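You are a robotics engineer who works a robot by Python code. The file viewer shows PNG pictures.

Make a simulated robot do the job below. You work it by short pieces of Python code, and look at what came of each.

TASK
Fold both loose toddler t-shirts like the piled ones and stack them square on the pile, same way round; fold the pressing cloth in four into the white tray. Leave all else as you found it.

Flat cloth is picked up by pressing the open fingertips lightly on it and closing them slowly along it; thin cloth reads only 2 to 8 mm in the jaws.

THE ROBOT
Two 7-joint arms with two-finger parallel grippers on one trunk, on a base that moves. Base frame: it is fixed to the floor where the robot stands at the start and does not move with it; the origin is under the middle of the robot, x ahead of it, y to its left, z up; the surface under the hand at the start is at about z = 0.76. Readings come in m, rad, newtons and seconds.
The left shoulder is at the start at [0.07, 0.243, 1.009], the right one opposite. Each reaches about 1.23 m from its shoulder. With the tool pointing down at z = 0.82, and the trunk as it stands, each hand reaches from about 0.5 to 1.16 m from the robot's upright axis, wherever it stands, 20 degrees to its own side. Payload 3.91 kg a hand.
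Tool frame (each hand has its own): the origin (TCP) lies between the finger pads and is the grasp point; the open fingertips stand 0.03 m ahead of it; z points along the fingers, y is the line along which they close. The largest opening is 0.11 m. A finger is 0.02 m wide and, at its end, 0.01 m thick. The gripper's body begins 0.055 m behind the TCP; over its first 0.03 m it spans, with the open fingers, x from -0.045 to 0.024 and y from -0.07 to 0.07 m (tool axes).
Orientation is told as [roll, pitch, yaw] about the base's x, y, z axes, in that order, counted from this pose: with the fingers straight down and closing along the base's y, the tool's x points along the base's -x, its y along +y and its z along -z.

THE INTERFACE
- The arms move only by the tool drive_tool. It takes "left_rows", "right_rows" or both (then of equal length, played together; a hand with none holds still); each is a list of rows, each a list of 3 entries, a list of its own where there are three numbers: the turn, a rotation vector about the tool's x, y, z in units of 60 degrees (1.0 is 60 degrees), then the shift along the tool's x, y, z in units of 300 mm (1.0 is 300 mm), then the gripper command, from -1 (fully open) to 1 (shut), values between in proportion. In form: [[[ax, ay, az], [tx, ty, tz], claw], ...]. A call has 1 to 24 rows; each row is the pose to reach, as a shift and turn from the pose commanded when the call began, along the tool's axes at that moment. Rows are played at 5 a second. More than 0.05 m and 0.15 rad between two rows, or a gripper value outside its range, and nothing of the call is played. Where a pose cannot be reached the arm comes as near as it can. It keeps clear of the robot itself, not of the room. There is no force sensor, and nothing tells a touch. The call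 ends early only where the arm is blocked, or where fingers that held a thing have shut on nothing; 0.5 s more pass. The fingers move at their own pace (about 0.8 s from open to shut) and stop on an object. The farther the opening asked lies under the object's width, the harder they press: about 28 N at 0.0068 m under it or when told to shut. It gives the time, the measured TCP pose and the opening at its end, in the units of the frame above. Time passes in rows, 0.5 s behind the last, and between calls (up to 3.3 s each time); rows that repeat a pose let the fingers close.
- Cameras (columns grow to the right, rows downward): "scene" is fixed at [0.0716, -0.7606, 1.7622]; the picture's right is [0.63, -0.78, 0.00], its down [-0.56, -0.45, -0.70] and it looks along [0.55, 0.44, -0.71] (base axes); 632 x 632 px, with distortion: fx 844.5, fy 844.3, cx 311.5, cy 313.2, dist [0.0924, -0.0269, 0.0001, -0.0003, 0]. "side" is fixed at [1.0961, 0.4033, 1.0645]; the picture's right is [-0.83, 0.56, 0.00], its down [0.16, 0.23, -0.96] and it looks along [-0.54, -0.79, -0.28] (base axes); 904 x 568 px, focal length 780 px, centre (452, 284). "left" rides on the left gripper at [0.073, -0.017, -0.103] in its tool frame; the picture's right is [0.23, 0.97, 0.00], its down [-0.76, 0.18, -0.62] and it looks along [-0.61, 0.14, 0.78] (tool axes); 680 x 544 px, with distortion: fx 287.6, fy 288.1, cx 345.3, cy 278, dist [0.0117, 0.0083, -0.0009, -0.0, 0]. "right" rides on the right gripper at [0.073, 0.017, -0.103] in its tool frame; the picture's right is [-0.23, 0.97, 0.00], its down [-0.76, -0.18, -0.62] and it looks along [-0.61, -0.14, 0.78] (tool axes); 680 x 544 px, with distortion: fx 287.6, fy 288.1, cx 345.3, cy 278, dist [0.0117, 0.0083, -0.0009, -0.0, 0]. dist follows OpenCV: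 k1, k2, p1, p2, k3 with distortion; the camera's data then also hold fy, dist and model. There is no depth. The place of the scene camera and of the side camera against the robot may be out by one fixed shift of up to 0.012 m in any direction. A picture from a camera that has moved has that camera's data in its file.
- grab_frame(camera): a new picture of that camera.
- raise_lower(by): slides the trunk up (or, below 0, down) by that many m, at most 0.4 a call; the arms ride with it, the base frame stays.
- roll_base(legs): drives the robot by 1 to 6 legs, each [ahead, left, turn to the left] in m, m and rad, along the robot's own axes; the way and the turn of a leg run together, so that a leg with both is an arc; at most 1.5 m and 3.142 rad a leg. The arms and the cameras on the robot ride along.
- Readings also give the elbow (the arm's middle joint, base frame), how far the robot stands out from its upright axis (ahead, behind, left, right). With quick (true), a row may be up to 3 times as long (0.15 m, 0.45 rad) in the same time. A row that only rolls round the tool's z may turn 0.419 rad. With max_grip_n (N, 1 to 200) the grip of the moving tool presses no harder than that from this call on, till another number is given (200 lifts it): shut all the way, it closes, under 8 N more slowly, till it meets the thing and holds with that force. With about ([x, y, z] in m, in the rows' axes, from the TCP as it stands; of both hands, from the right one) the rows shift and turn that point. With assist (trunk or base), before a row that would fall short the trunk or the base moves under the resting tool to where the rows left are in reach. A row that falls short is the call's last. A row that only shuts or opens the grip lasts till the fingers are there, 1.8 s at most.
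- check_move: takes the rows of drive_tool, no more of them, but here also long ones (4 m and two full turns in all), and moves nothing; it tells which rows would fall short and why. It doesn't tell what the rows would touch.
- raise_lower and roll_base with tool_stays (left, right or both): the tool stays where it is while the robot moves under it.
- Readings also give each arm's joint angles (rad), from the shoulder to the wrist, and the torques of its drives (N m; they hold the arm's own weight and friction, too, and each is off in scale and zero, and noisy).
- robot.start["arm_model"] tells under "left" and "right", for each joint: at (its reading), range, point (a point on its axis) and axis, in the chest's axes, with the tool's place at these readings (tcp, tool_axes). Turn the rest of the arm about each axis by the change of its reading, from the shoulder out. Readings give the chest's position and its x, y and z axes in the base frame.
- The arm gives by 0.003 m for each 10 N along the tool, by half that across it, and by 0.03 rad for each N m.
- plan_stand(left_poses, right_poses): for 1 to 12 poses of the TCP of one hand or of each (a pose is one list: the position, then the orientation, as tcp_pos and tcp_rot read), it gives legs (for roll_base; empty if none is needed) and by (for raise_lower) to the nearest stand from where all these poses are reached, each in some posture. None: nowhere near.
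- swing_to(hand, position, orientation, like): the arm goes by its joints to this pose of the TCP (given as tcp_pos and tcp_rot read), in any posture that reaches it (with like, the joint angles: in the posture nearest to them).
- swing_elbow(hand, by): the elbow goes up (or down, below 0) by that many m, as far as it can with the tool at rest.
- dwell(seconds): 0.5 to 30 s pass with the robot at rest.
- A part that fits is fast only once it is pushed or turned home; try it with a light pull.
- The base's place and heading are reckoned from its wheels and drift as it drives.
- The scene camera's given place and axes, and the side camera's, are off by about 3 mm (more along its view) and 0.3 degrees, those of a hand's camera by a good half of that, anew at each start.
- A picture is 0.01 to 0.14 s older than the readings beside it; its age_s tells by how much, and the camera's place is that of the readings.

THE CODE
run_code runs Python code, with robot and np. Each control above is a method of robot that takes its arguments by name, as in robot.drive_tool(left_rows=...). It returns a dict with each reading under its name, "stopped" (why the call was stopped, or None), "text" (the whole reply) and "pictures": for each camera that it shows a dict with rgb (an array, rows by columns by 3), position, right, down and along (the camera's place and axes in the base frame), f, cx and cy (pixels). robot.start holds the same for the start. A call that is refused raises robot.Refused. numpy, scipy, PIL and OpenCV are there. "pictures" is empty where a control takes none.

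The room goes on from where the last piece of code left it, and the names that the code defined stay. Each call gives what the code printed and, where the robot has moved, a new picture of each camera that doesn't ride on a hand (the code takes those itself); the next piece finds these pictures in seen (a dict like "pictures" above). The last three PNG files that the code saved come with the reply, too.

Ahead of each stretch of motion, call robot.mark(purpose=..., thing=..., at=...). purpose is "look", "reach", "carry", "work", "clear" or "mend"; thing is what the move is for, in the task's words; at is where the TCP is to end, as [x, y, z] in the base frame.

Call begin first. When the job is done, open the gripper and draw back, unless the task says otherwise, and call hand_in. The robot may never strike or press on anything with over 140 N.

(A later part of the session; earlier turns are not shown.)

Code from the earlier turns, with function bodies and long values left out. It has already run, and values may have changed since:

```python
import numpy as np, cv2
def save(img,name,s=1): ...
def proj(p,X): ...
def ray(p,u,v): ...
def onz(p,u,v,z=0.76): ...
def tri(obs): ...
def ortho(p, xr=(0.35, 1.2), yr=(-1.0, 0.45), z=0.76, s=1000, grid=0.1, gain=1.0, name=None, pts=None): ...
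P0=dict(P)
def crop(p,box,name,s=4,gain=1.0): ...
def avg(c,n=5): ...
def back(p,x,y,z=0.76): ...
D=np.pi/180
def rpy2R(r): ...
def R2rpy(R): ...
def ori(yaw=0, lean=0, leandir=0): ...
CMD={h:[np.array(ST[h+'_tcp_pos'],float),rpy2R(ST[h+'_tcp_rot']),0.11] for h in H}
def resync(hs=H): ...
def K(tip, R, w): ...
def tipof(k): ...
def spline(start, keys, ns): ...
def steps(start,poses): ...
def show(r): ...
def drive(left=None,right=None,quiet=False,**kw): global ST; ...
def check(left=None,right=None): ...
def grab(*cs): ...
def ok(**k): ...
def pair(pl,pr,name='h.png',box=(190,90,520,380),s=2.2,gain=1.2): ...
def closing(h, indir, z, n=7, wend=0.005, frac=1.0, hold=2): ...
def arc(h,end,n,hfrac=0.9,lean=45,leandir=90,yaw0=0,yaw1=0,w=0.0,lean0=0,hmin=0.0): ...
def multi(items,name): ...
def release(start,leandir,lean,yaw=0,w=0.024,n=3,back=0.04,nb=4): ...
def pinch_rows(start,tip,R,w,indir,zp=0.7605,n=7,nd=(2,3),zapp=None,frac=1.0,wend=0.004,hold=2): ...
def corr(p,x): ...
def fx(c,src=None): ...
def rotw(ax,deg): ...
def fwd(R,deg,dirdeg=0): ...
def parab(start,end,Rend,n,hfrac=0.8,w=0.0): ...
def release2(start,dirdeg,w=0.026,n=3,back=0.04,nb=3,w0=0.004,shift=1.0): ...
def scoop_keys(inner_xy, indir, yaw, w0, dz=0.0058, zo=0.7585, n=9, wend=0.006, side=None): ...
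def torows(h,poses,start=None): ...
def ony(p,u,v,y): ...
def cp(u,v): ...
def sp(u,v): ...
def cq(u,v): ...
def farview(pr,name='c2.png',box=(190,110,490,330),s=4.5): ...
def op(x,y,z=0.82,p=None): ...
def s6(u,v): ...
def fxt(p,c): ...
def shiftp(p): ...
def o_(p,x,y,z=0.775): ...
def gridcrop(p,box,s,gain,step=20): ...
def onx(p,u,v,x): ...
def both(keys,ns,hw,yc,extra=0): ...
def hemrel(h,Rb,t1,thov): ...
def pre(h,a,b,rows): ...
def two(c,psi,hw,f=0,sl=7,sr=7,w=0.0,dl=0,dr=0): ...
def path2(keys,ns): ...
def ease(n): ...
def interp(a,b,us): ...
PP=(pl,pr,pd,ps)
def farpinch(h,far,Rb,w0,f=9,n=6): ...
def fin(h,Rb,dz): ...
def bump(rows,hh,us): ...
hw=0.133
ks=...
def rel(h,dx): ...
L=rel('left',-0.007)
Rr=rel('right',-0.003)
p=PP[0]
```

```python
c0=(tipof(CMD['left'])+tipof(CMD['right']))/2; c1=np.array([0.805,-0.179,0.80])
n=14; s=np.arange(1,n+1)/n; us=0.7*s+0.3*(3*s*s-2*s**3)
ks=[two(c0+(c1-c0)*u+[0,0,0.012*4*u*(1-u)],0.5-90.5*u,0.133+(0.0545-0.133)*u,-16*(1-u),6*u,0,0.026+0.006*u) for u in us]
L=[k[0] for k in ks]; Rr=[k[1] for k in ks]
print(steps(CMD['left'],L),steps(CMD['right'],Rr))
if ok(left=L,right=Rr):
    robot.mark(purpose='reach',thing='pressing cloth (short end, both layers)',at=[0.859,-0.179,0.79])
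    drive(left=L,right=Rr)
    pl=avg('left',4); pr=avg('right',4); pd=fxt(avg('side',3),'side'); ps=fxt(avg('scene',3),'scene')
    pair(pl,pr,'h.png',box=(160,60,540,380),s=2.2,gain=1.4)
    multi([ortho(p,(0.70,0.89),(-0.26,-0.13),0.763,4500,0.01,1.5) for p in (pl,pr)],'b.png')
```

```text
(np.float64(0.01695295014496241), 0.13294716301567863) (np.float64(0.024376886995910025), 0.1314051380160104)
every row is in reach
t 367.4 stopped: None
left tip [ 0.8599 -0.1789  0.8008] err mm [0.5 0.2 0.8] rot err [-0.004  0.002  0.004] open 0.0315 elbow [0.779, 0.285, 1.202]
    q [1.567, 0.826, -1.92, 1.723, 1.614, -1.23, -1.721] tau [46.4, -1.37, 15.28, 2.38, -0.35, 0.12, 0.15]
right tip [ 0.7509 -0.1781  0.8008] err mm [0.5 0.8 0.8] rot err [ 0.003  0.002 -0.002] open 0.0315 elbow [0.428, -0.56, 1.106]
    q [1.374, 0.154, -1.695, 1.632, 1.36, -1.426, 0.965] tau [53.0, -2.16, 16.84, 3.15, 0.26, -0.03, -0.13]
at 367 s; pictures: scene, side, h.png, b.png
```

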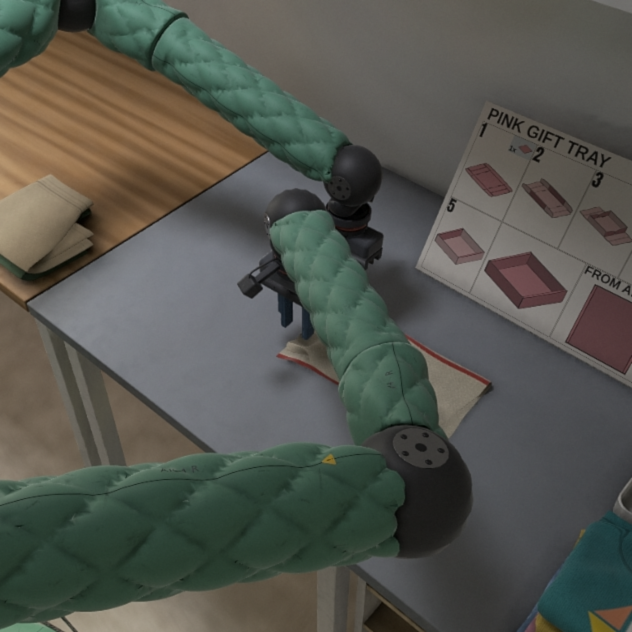

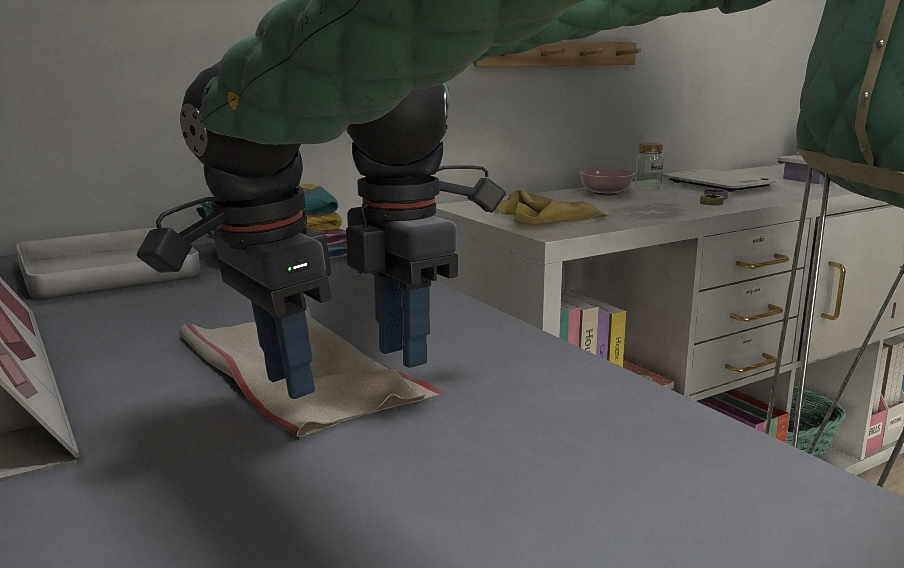

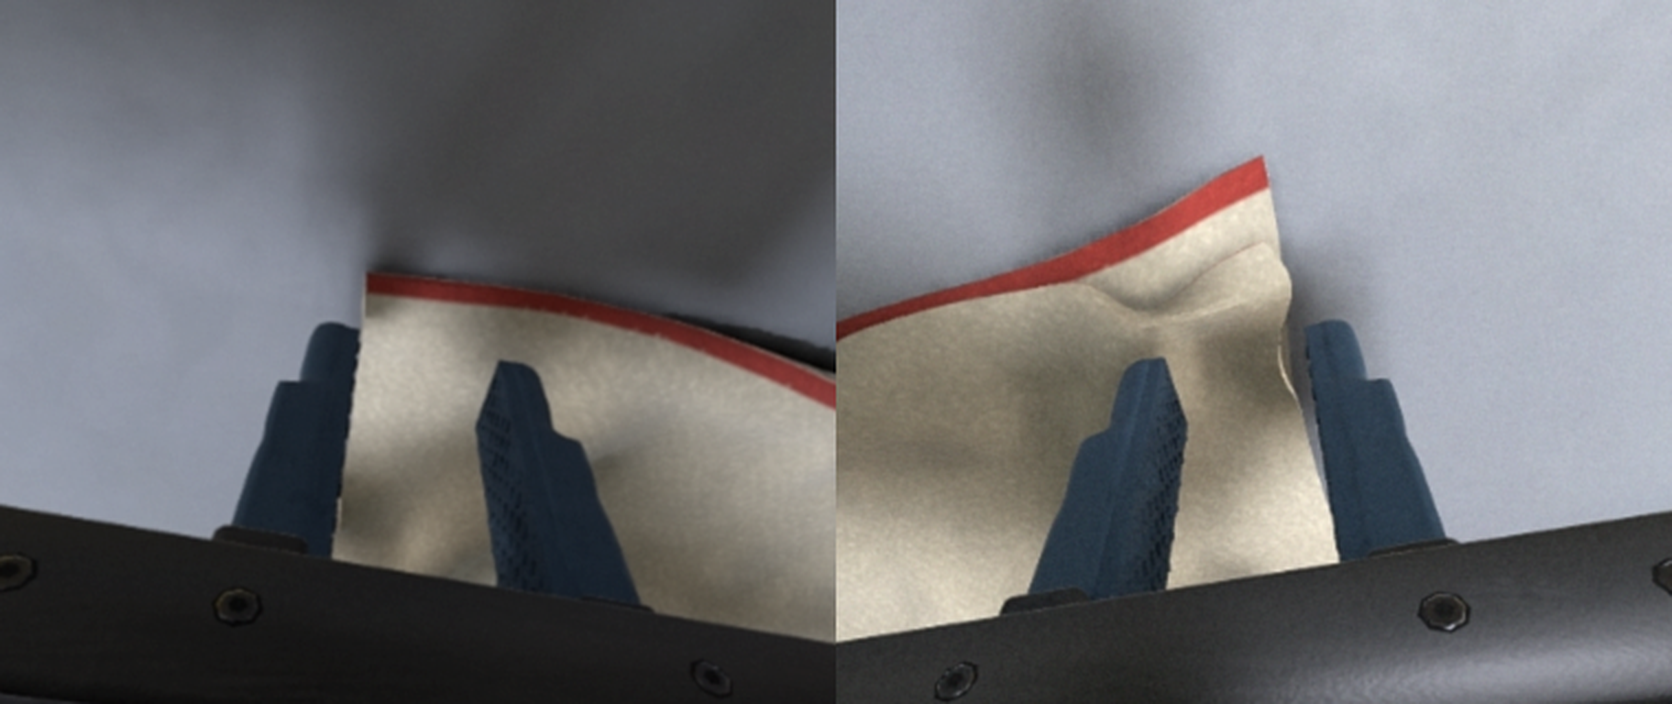

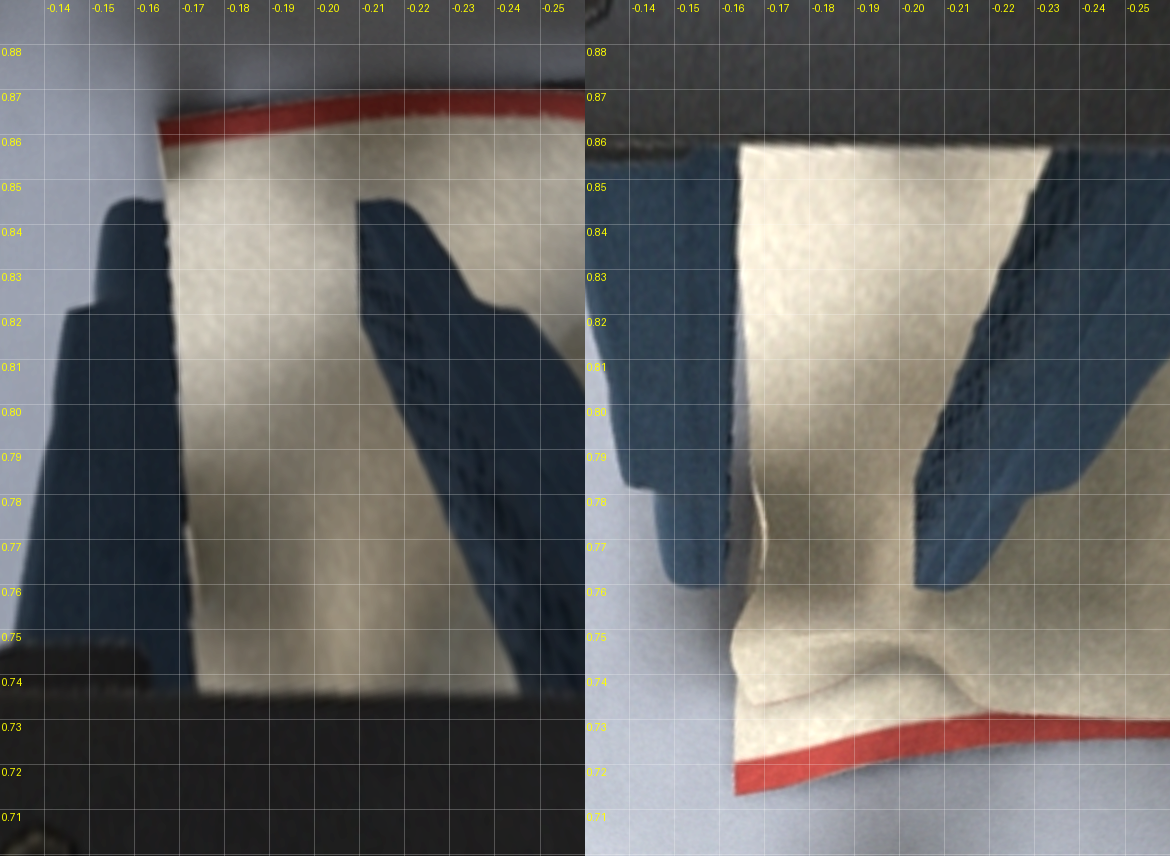

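```python
RLs=CMD['left'][1]; RRs=CMD['right'][1]
L=pinch_rows(CMD['left'],[0.855,-0.1775],RLs,0.031,[0,-1,0],zp=0.7600,n=7,nd=(2,3),zapp=0.775,hold=2)
Rr=pinch_rows(CMD['right'],[0.7485,-0.1765],RRs,0.031,[0,-1,0],zp=0.7592,n=7,nd=(2,3),zapp=0.775,hold=2)
nL=len(L)
L+=spline(L[-1],[K(tipof(L[-1])+[0,-0.008,0.045],RLs,0)],[4]); Rr+=spline(Rr[-1],[K(tipof(Rr[-1])+[0,-0.008,0.045],RRs,0)],[4])
if ok(left=L,right=Rr):
    drive(left=L,right=Rr)
    pl=avg('left',3); pr=avg('right',3); pd=fxt(avg('side',3),'side')
    multi([gridcrop(pl,(270,130,450,330),4.5,1.5),gridcrop(pr,(260,130,440,330),4.5,1.4)],'a.png')
    gridcrop(pd,(160,290,480,450),5,1.6).save('sd.png')
```

```text
every row is in reach
t 377.3 stopped: None
left tip [ 0.8548 -0.1985  0.8056] err mm [-0.1  0.4  0.6] rot err [ 0.004  0.002 -0.002] open 0.0088 elbow [0.783, 0.267, 1.203]
    q [1.58, 0.792, -1.922, 1.712, 1.627, -1.241, -1.705] tau [47.49, -0.95, 15.33, 1.98, -0.37, 0.13, 0.21]
right tip [ 0.7484 -0.1971  0.8056] err mm [-0.2  0.8  1.4] rot err [ 0.003 -0.003 -0.004] open 0.0018 elbow [0.418, -0.574, 1.107]
    q [1.382, 0.185, -1.686, 1.651, 1.361, -1.429, 0.951] tau [51.89, -1.96, 17.03, 2.89, 0.41, -0.02, -0.08]
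at 377 s; pictures: scene, side, a.png, sd.png
```

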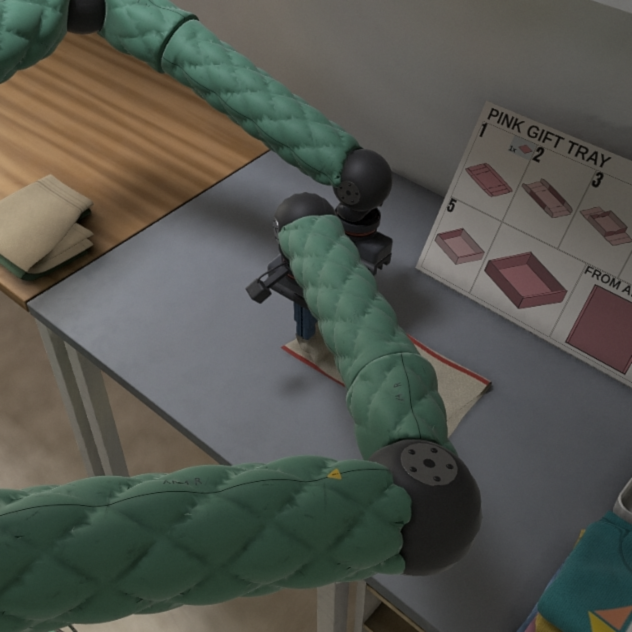

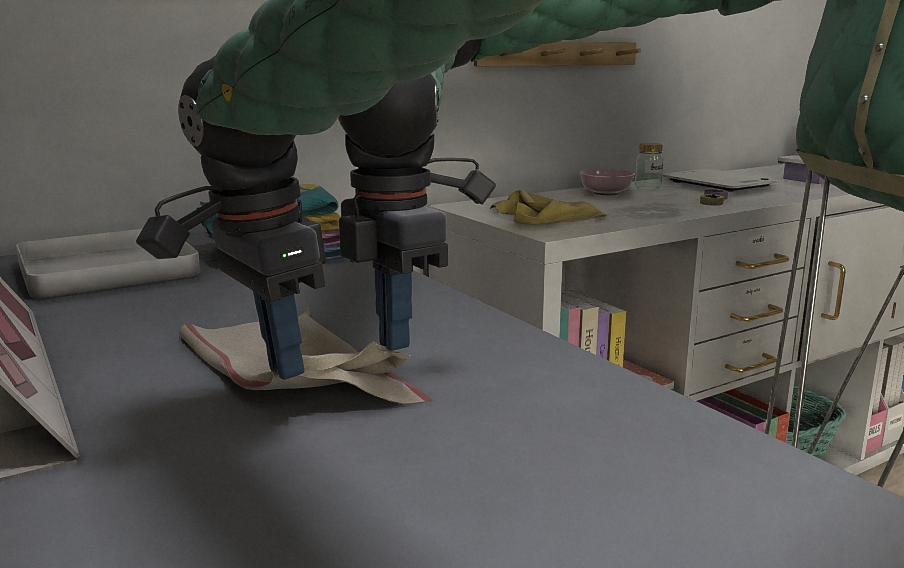

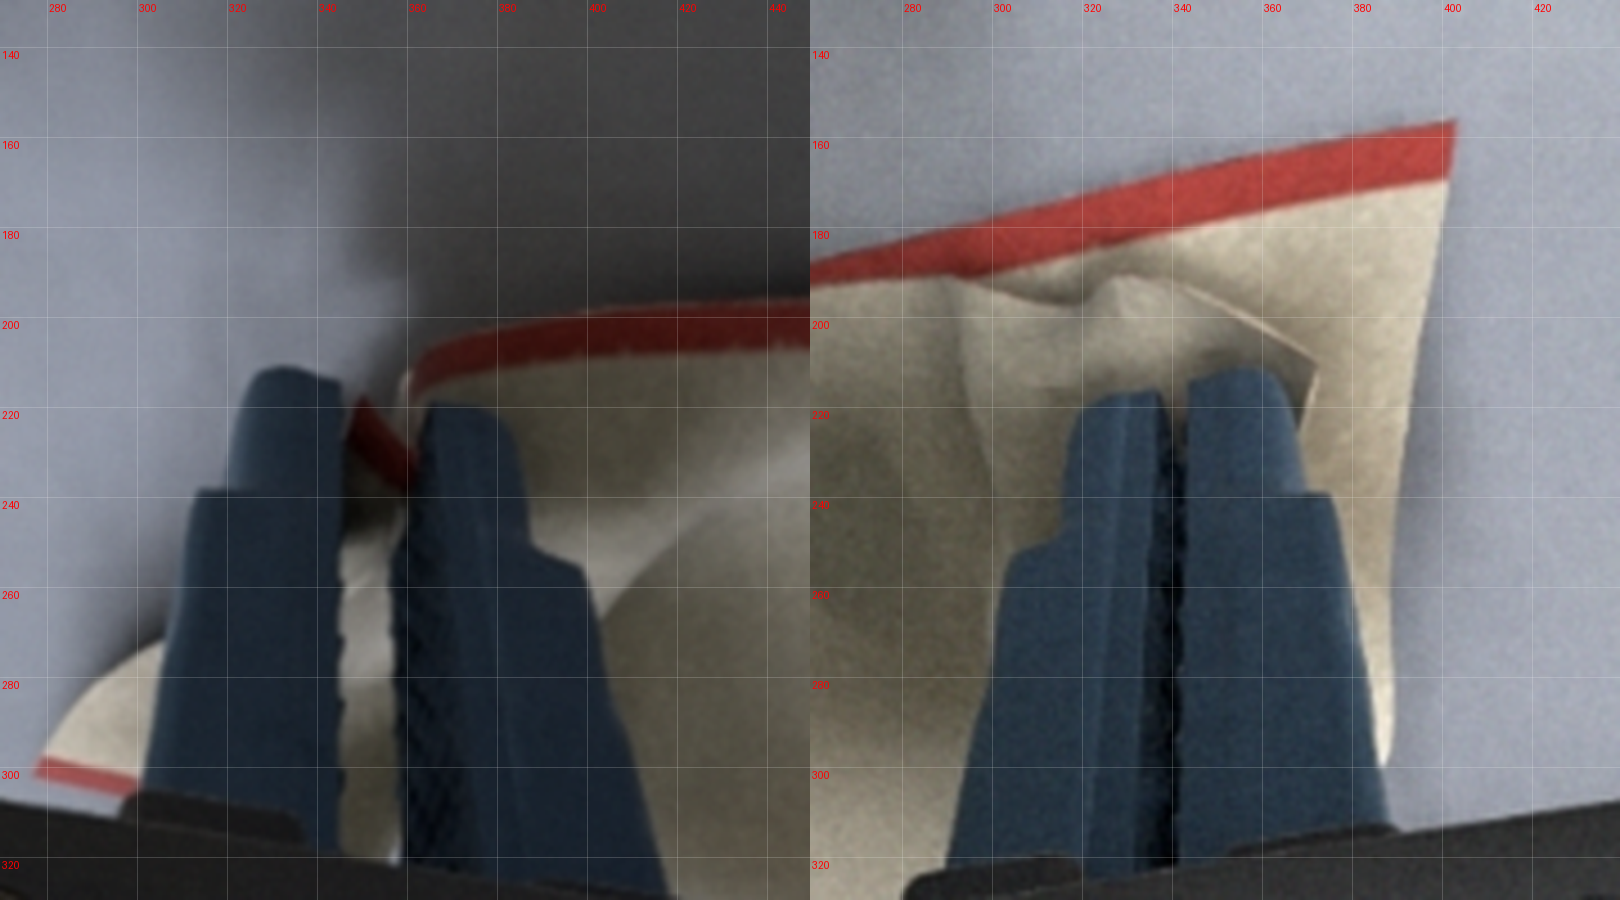

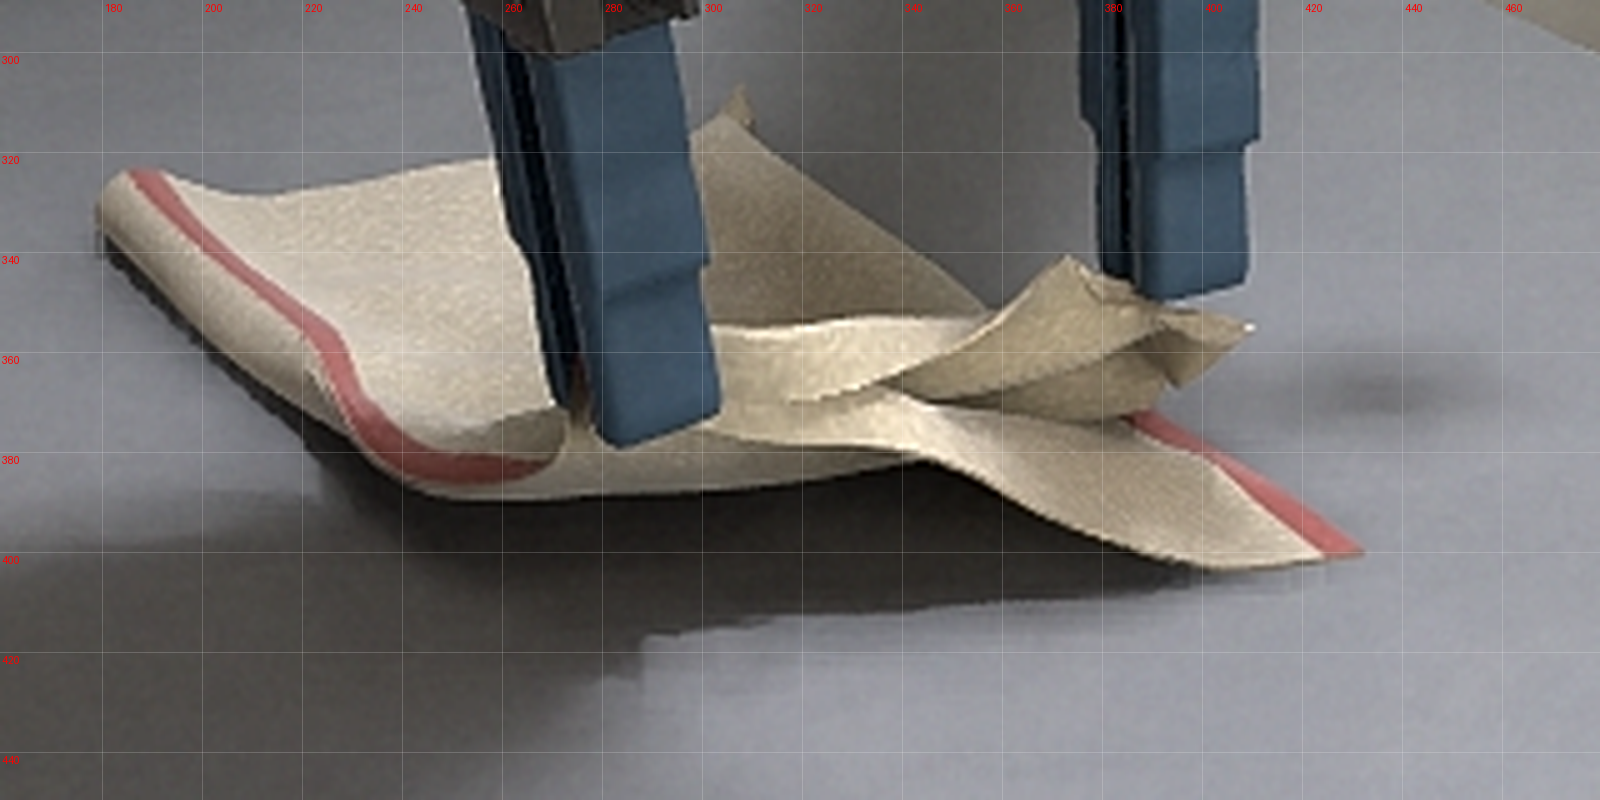

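```python
print('bottom corner',tri([(pr,403,157),(pl,277,301),(pd,432,400)]))
L=spline(CMD['left'],[K([0.855,-0.1905,0.767],RLs,0)],[4])
Rr=spline(CMD['right'],[K([0.7415,-0.1965,0.7655],RRs,0)],[4])
for i in range(1,6):
    w=0.002+(0.034-0.002)*i/5; Rr.append(K([0.7415,-0.1975+w/2,0.7650],RRs,w))
Rr.append(Rr[-1]); Rr.append(K(tipof(Rr[-1])+[0,0,0.008],RRs,0.034))
if ok(left=L,right=Rr):
    robot.mark(purpose='mend',thing='pressing cloth (lower layer missed)',at=[float(v) for v in Rr[-1][0]])
    drive(left=L,right=Rr)
    pl=avg('left',3); pr=avg('right',4); pd=fxt(avg('side',4),'side')
    multi([gridcrop(pr,(260,110,440,330),4.5,1.4),ortho(pr,(0.70,0.84),(-0.25,-0.13),0.763,7000,0.01,1.5)],'a.png')
    gridcrop(pd,(260,330,480,450),7,1.6).save('sd.png')
```

```text
bottom corner (array([ 0.73238919, -0.15863378,  0.76073353]), [0.002043019651530519, 0.0024204227760512326, 0.0008897768126243695])
every row is in reach
t 380.0 stopped: None
left tip [ 0.8549 -0.1901  0.7678] err mm [-0.   0.3  0.8] rot err [ 0.004  0.002 -0.002] open 0.0088 elbow [0.782, 0.268, 1.185]
    q [1.532, 0.792, -1.932, 1.693, 1.595, -1.203, -1.714] tau [46.85, -0.77, 15.44, 3.61, -0.23, 0.06, 0.22]
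right tip [ 0.742  -0.1801  0.7738] err mm [0.6 0.5 0.8] rot err [-0.002  0.004 -0.004] open 0.0335 elbow [0.423, -0.561, 1.09]
    q [1.351, 0.159, -1.716, 1.637, 1.332, -1.408, 0.972] tau [52.45, -3.14, 17.31, 3.54, 0.32, -0.06, -0.06]
at 380 s; pictures: scene, side, a.png, sd.png
```

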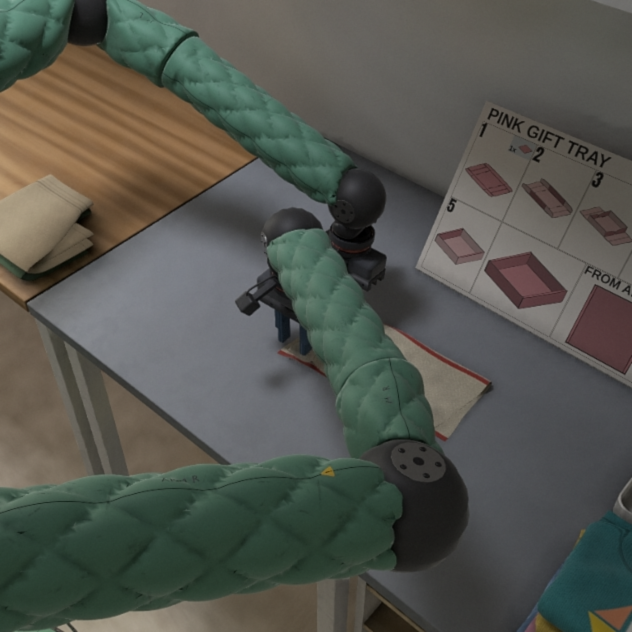

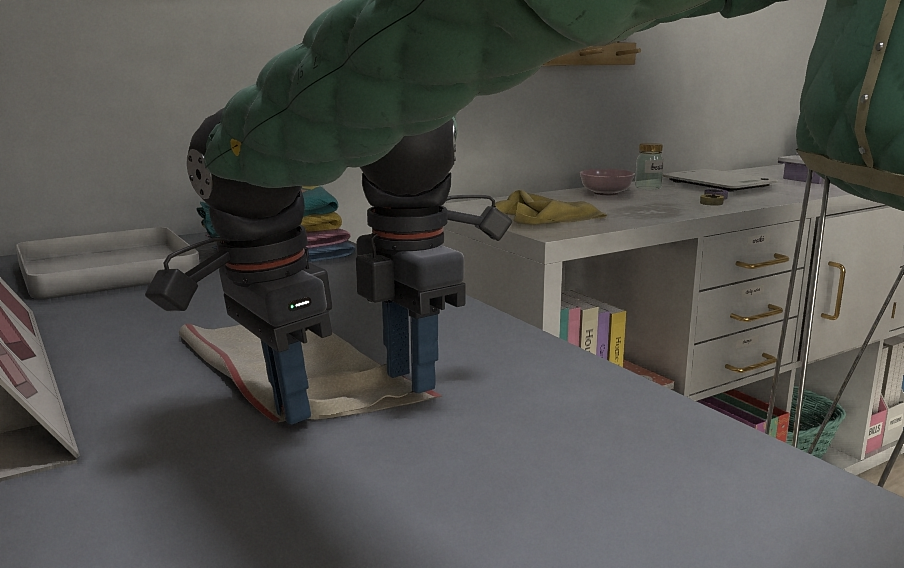

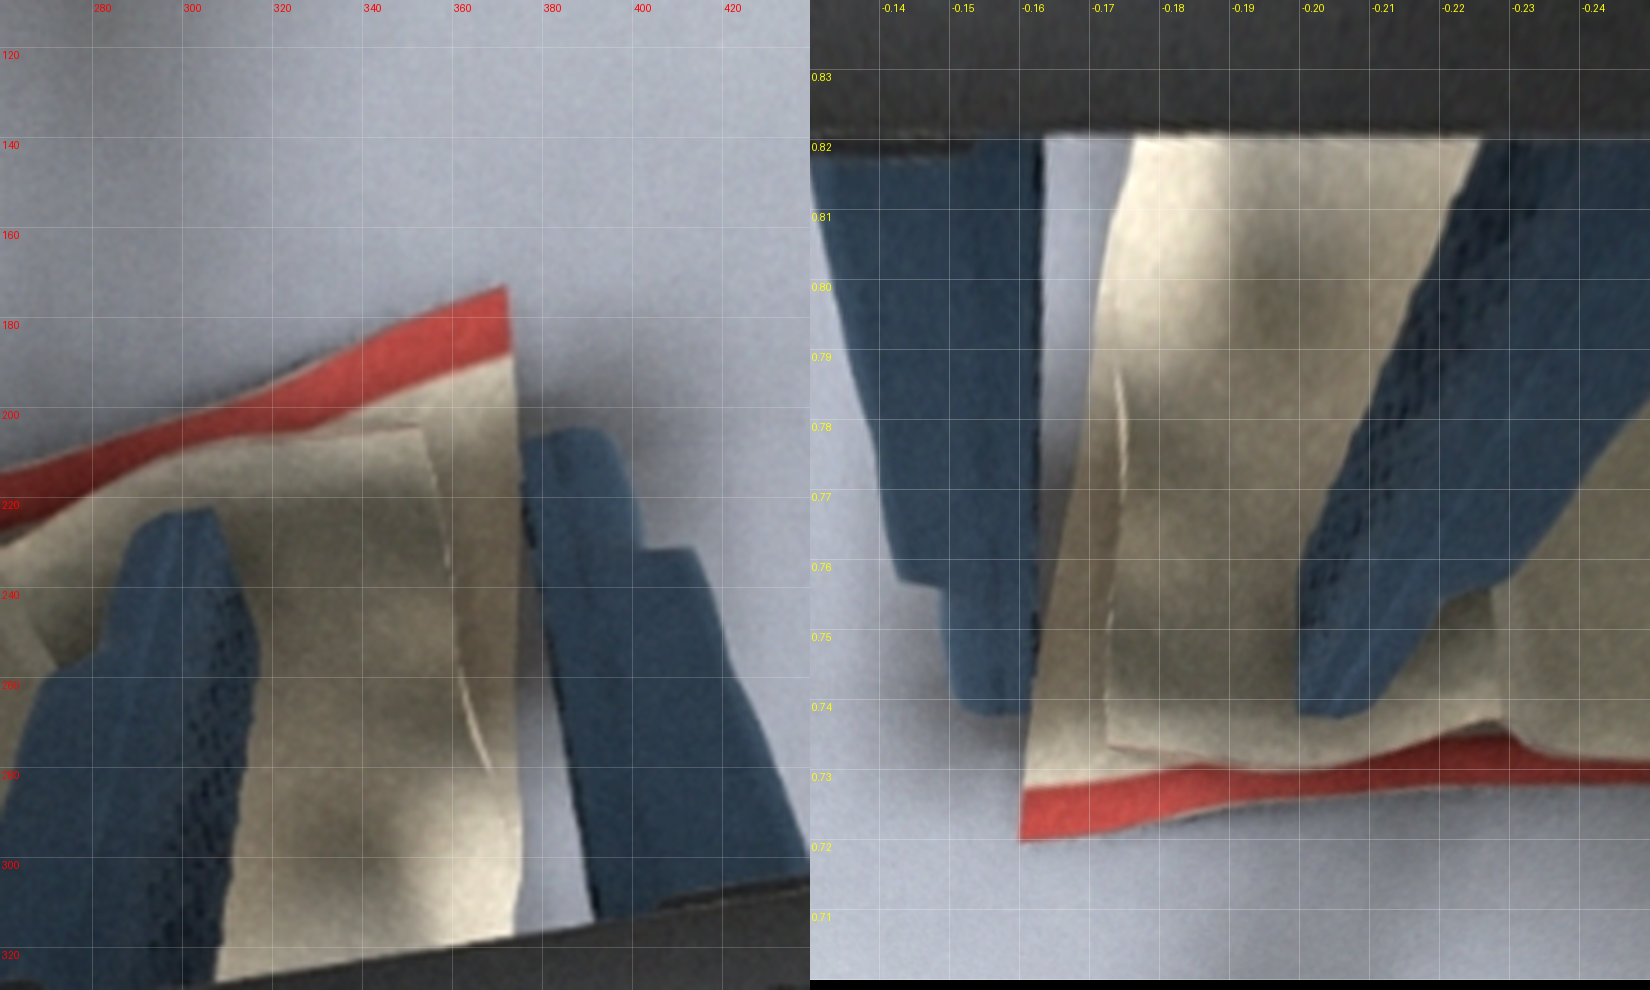

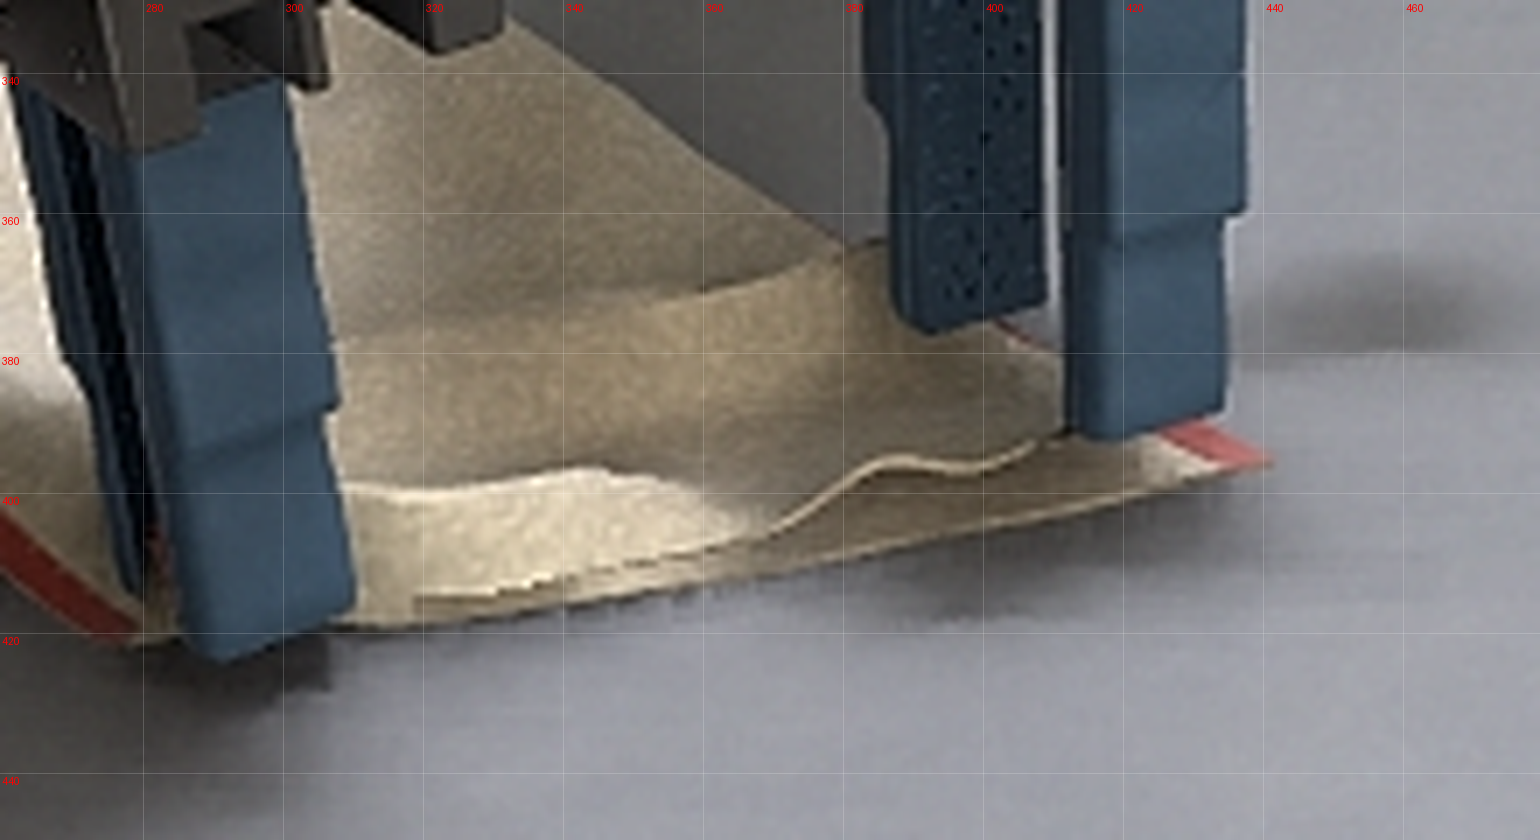

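```python
Rt=fwd(RRs,2.5,90)
Rr=pinch_rows(CMD['right'],[0.7435,-0.1875],Rt,0.037,[0,-1,0],zp=0.7595,n=8,nd=(2,2),zapp=0.771,frac=0.41,hold=2)
L=[tuple(CMD['left'])]*len(Rr)
tr=tipof(Rr[-1]); print(tr)
L+=spline(L[-1],[K([0.855,-0.198,0.805],RLs,0)],[4]); Rr+=spline(Rr[-1],[K([0.7435,tr[1]-0.008,0.803],RRs,0)],[4])
if ok(left=L,right=Rr):
    drive(left=L,right=Rr)
    pl=avg('left',3); pr=avg('right',3); pd=fxt(avg('side',3),'side')
    multi([gridcrop(pl,(270,130,450,330),4.5,1.5),gridcrop(pr,(260,130,440,330),4.5,1.4)],'a.png')
    gridcrop(pd,(160,290,480,450),5,1.6).save('sd.png')
```

```text
[ 0.7435   -0.194265  0.7595  ]
every row is in reach
t 389.7 stopped: None
left tip [ 0.855  -0.1978  0.8059] err mm [0.1 0.1 0.9] rot err [ 0.004  0.002 -0.002] open 0.0088 elbow [0.783, 0.268, 1.203]
    q [1.58, 0.794, -1.922, 1.712, 1.628, -1.241, -1.707] tau [46.95, -1.08, 16.02, 2.23, -0.34, 0.13, 0.25]
right tip [ 0.744  -0.2013  0.8038] err mm [0.4 1.  0.8] rot err [ 0.    -0.002  0.002] open 0.0031 elbow [0.415, -0.578, 1.108]
    q [1.382, 0.194, -1.691, 1.662, 1.36, -1.429, 0.948] tau [52.69, -2.35, 16.97, 3.07, 0.37, -0.08, -0.1]
at 390 s; pictures: scene, side, a.png, sd.png
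```

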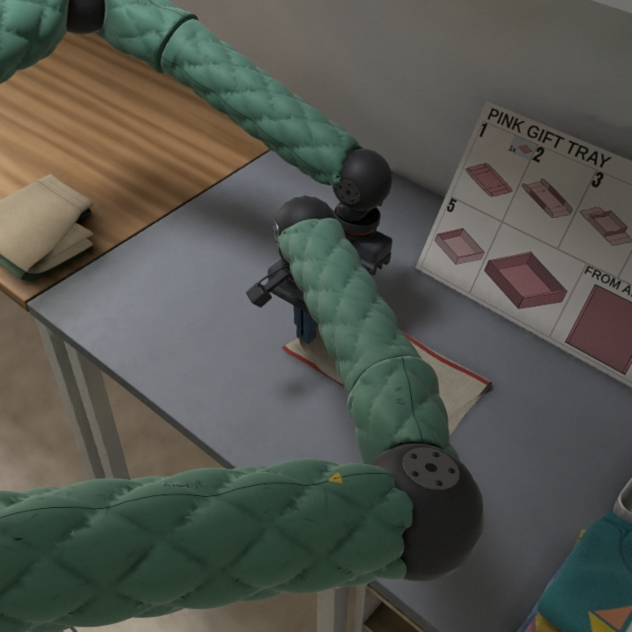

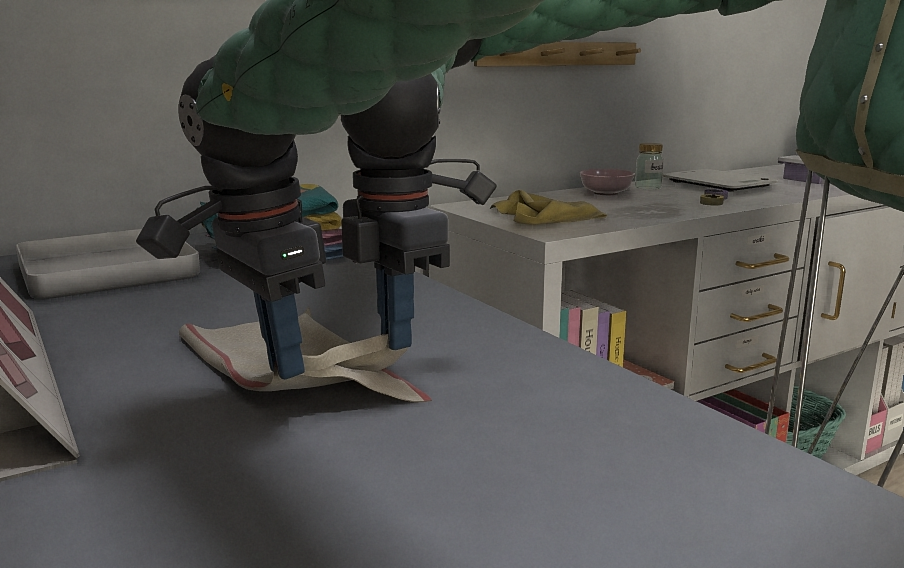

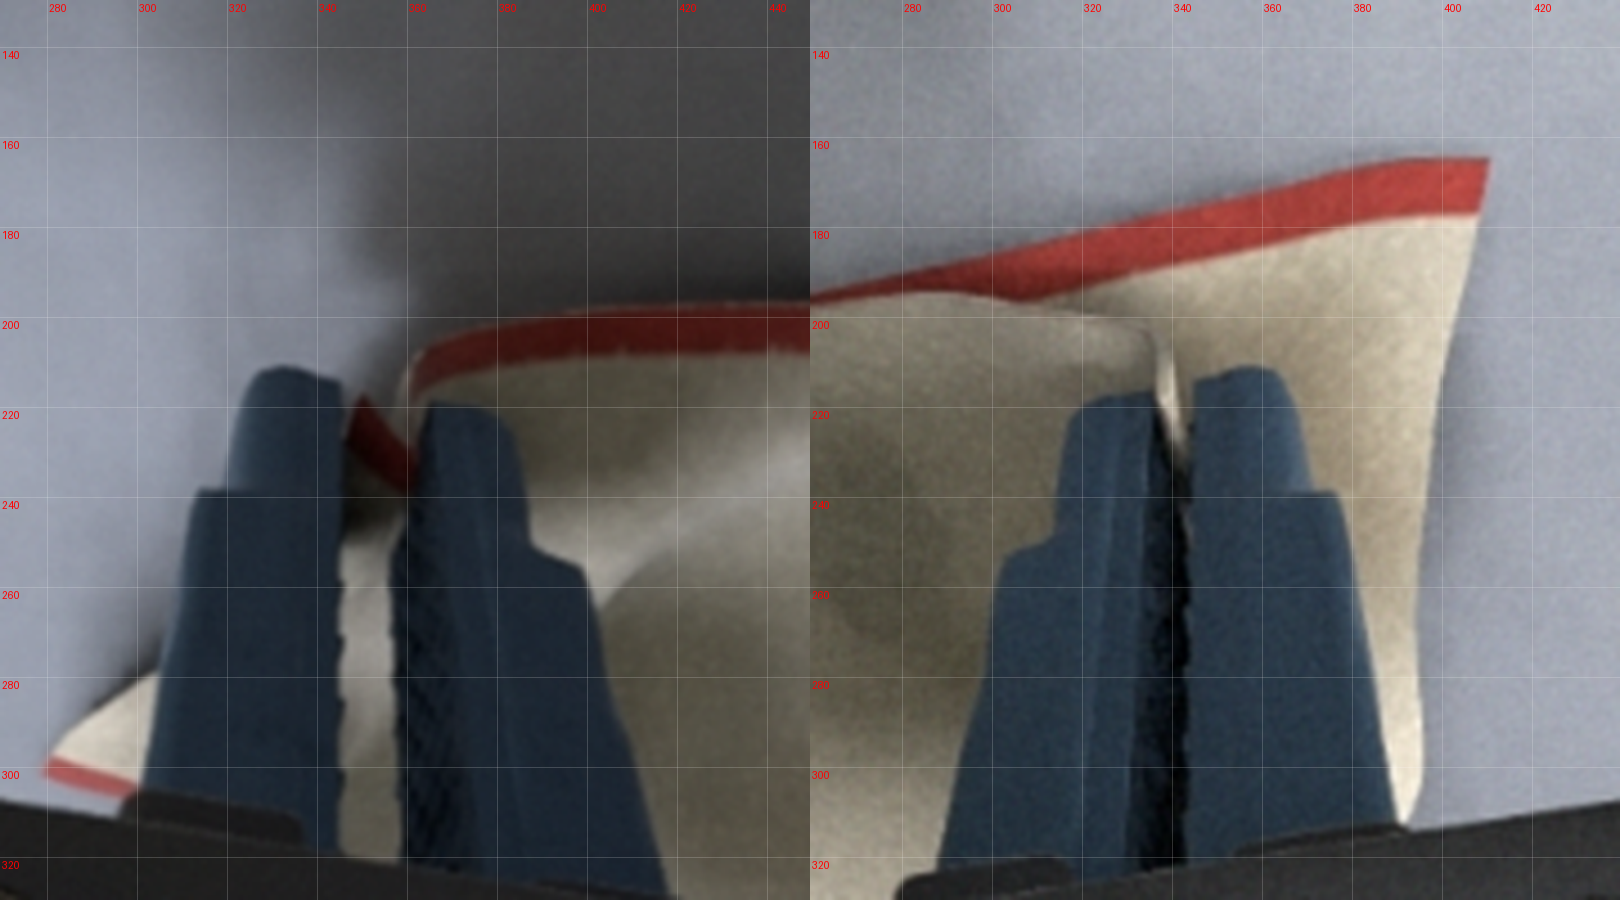

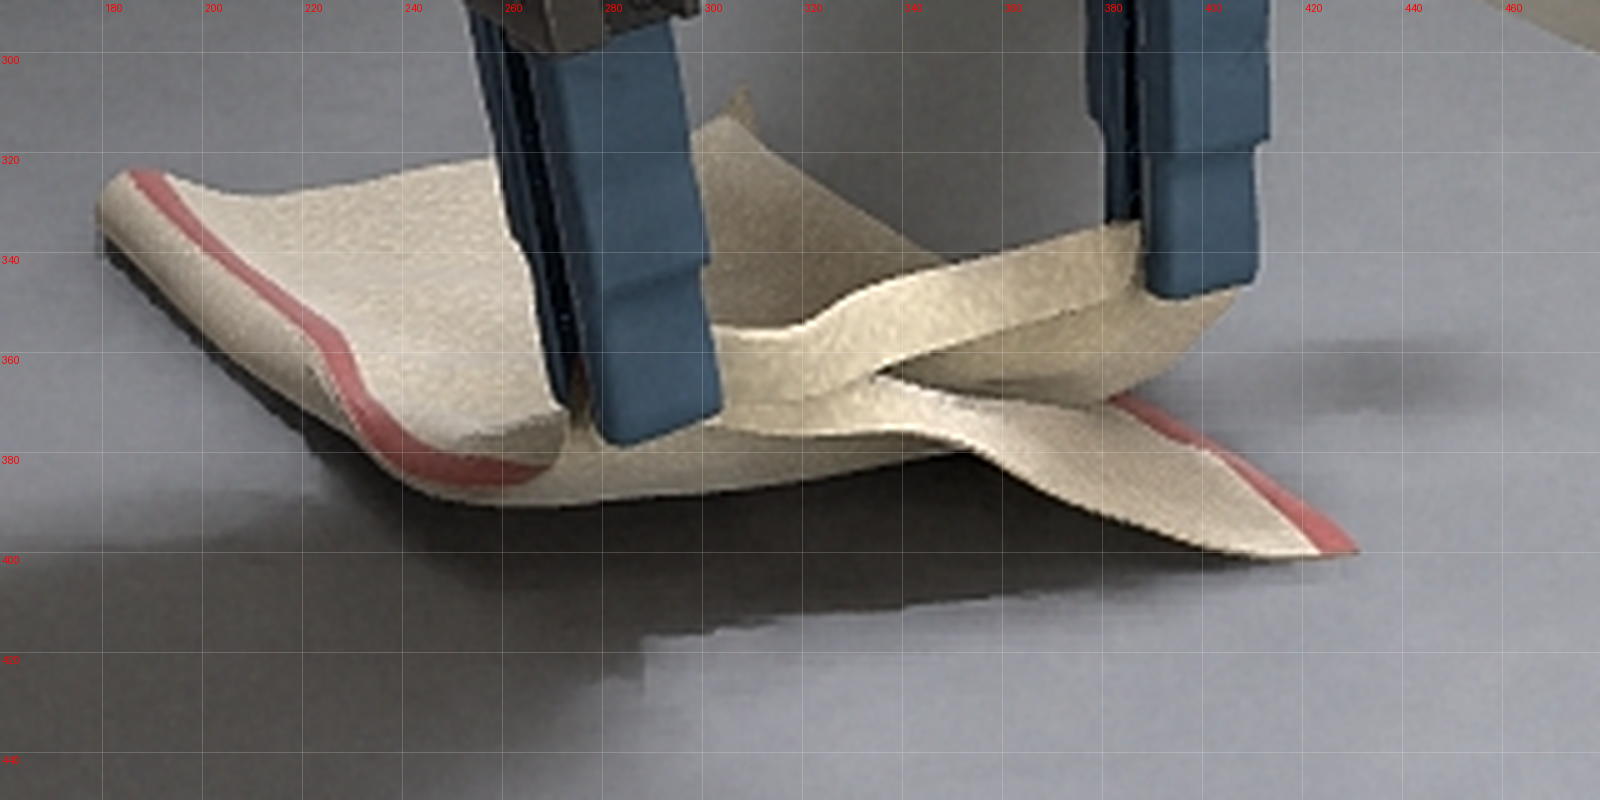

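```python
for uv in ((344,376),(360,382),(380,393),(400,400)): print(uv,ony(pd,*uv,-0.166).round(4))
RLs2=ori(-180,18,0)
L=spline(CMD['left'],[K([0.853,-0.197,0.819],RLs2,0)],[4])
Rr=spline(CMD['right'],[K([0.758,-0.195,0.783],RRs,0)],[4])
def ikey(I,w,th,wc=None,Rb=RRs):   # inner pad edge at I, hand leaning th deg toward +y
    u=np.array([0,np.cos(th*D),-np.sin(th*D)]); return K(np.array(I)+u*w/2,fwd(Rb,th,90),w if wc is None else wc)
for i in range(1,6):
    Rr.append(ikey([0.758,-0.1965,0.783+0.005*i/5],0.003+(0.048-0.003)*i/5,12*i/5))
Rr.append(Rr[-1])
print(steps(CMD['left'],L),steps(CMD['right'],Rr))
if ok(left=L,right=Rr):
    robot.mark(purpose='mend',thing='pressing cloth (lower layer missed)',at=[float(v) for v in Rr[-1][0]])
    drive(left=L,right=Rr)
    pl=avg('left',3); pr=avg('right',4); pd=fxt(avg('side',4),'side')
    multi([gridcrop(pr,(260,110,440,330),4.5,1.4),gridcrop(pl,(240,180,380,330),6.6,1.5)],'a.png')
    gridcrop(pd,(250,310,470,430),7,1.6).save('sd.png')
```

```text
(344, 376) [ 0.8155 -0.166   0.8012]
(360, 382) [ 0.8005 -0.166   0.792 ]
(380, 393) [ 0.7812 -0.166   0.7769]
(400, 400) [ 0.7609 -0.166   0.765 ]
(np.float64(0.00346945397522886), 0.05235987755982995) (np.float64(0.006437343323336114), 0.04188790204786393)
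every row is in reach
t 391.9 stopped: None
left tip [ 0.853  -0.1968  0.8195] err mm [0.  0.1 0.5] rot err [ 0.002 -0.    -0.   ] open 0.0086 elbow [0.783, 0.265, 1.192]
    q [1.545, 0.789, -1.861, 1.618, 1.843, -1.333, -1.845] tau [48.41, -1.94, 15.57, 2.33, -0.09, 0.07, 0.15]
right tip [ 0.7591 -0.1726  0.7848] err mm [1.  0.4 1.7] rot err [ 0.    -0.002  0.002] open 0.0481 elbow [0.459, -0.518, 1.121]
    q [1.414, 0.058, -1.78, 1.581, 1.286, -1.531, 1.028] tau [52.17, -1.7, 16.57, 1.99, 0.27, -0.18, -0.03]
at 392 s; pictures: scene, side, a.png, sd.png
```

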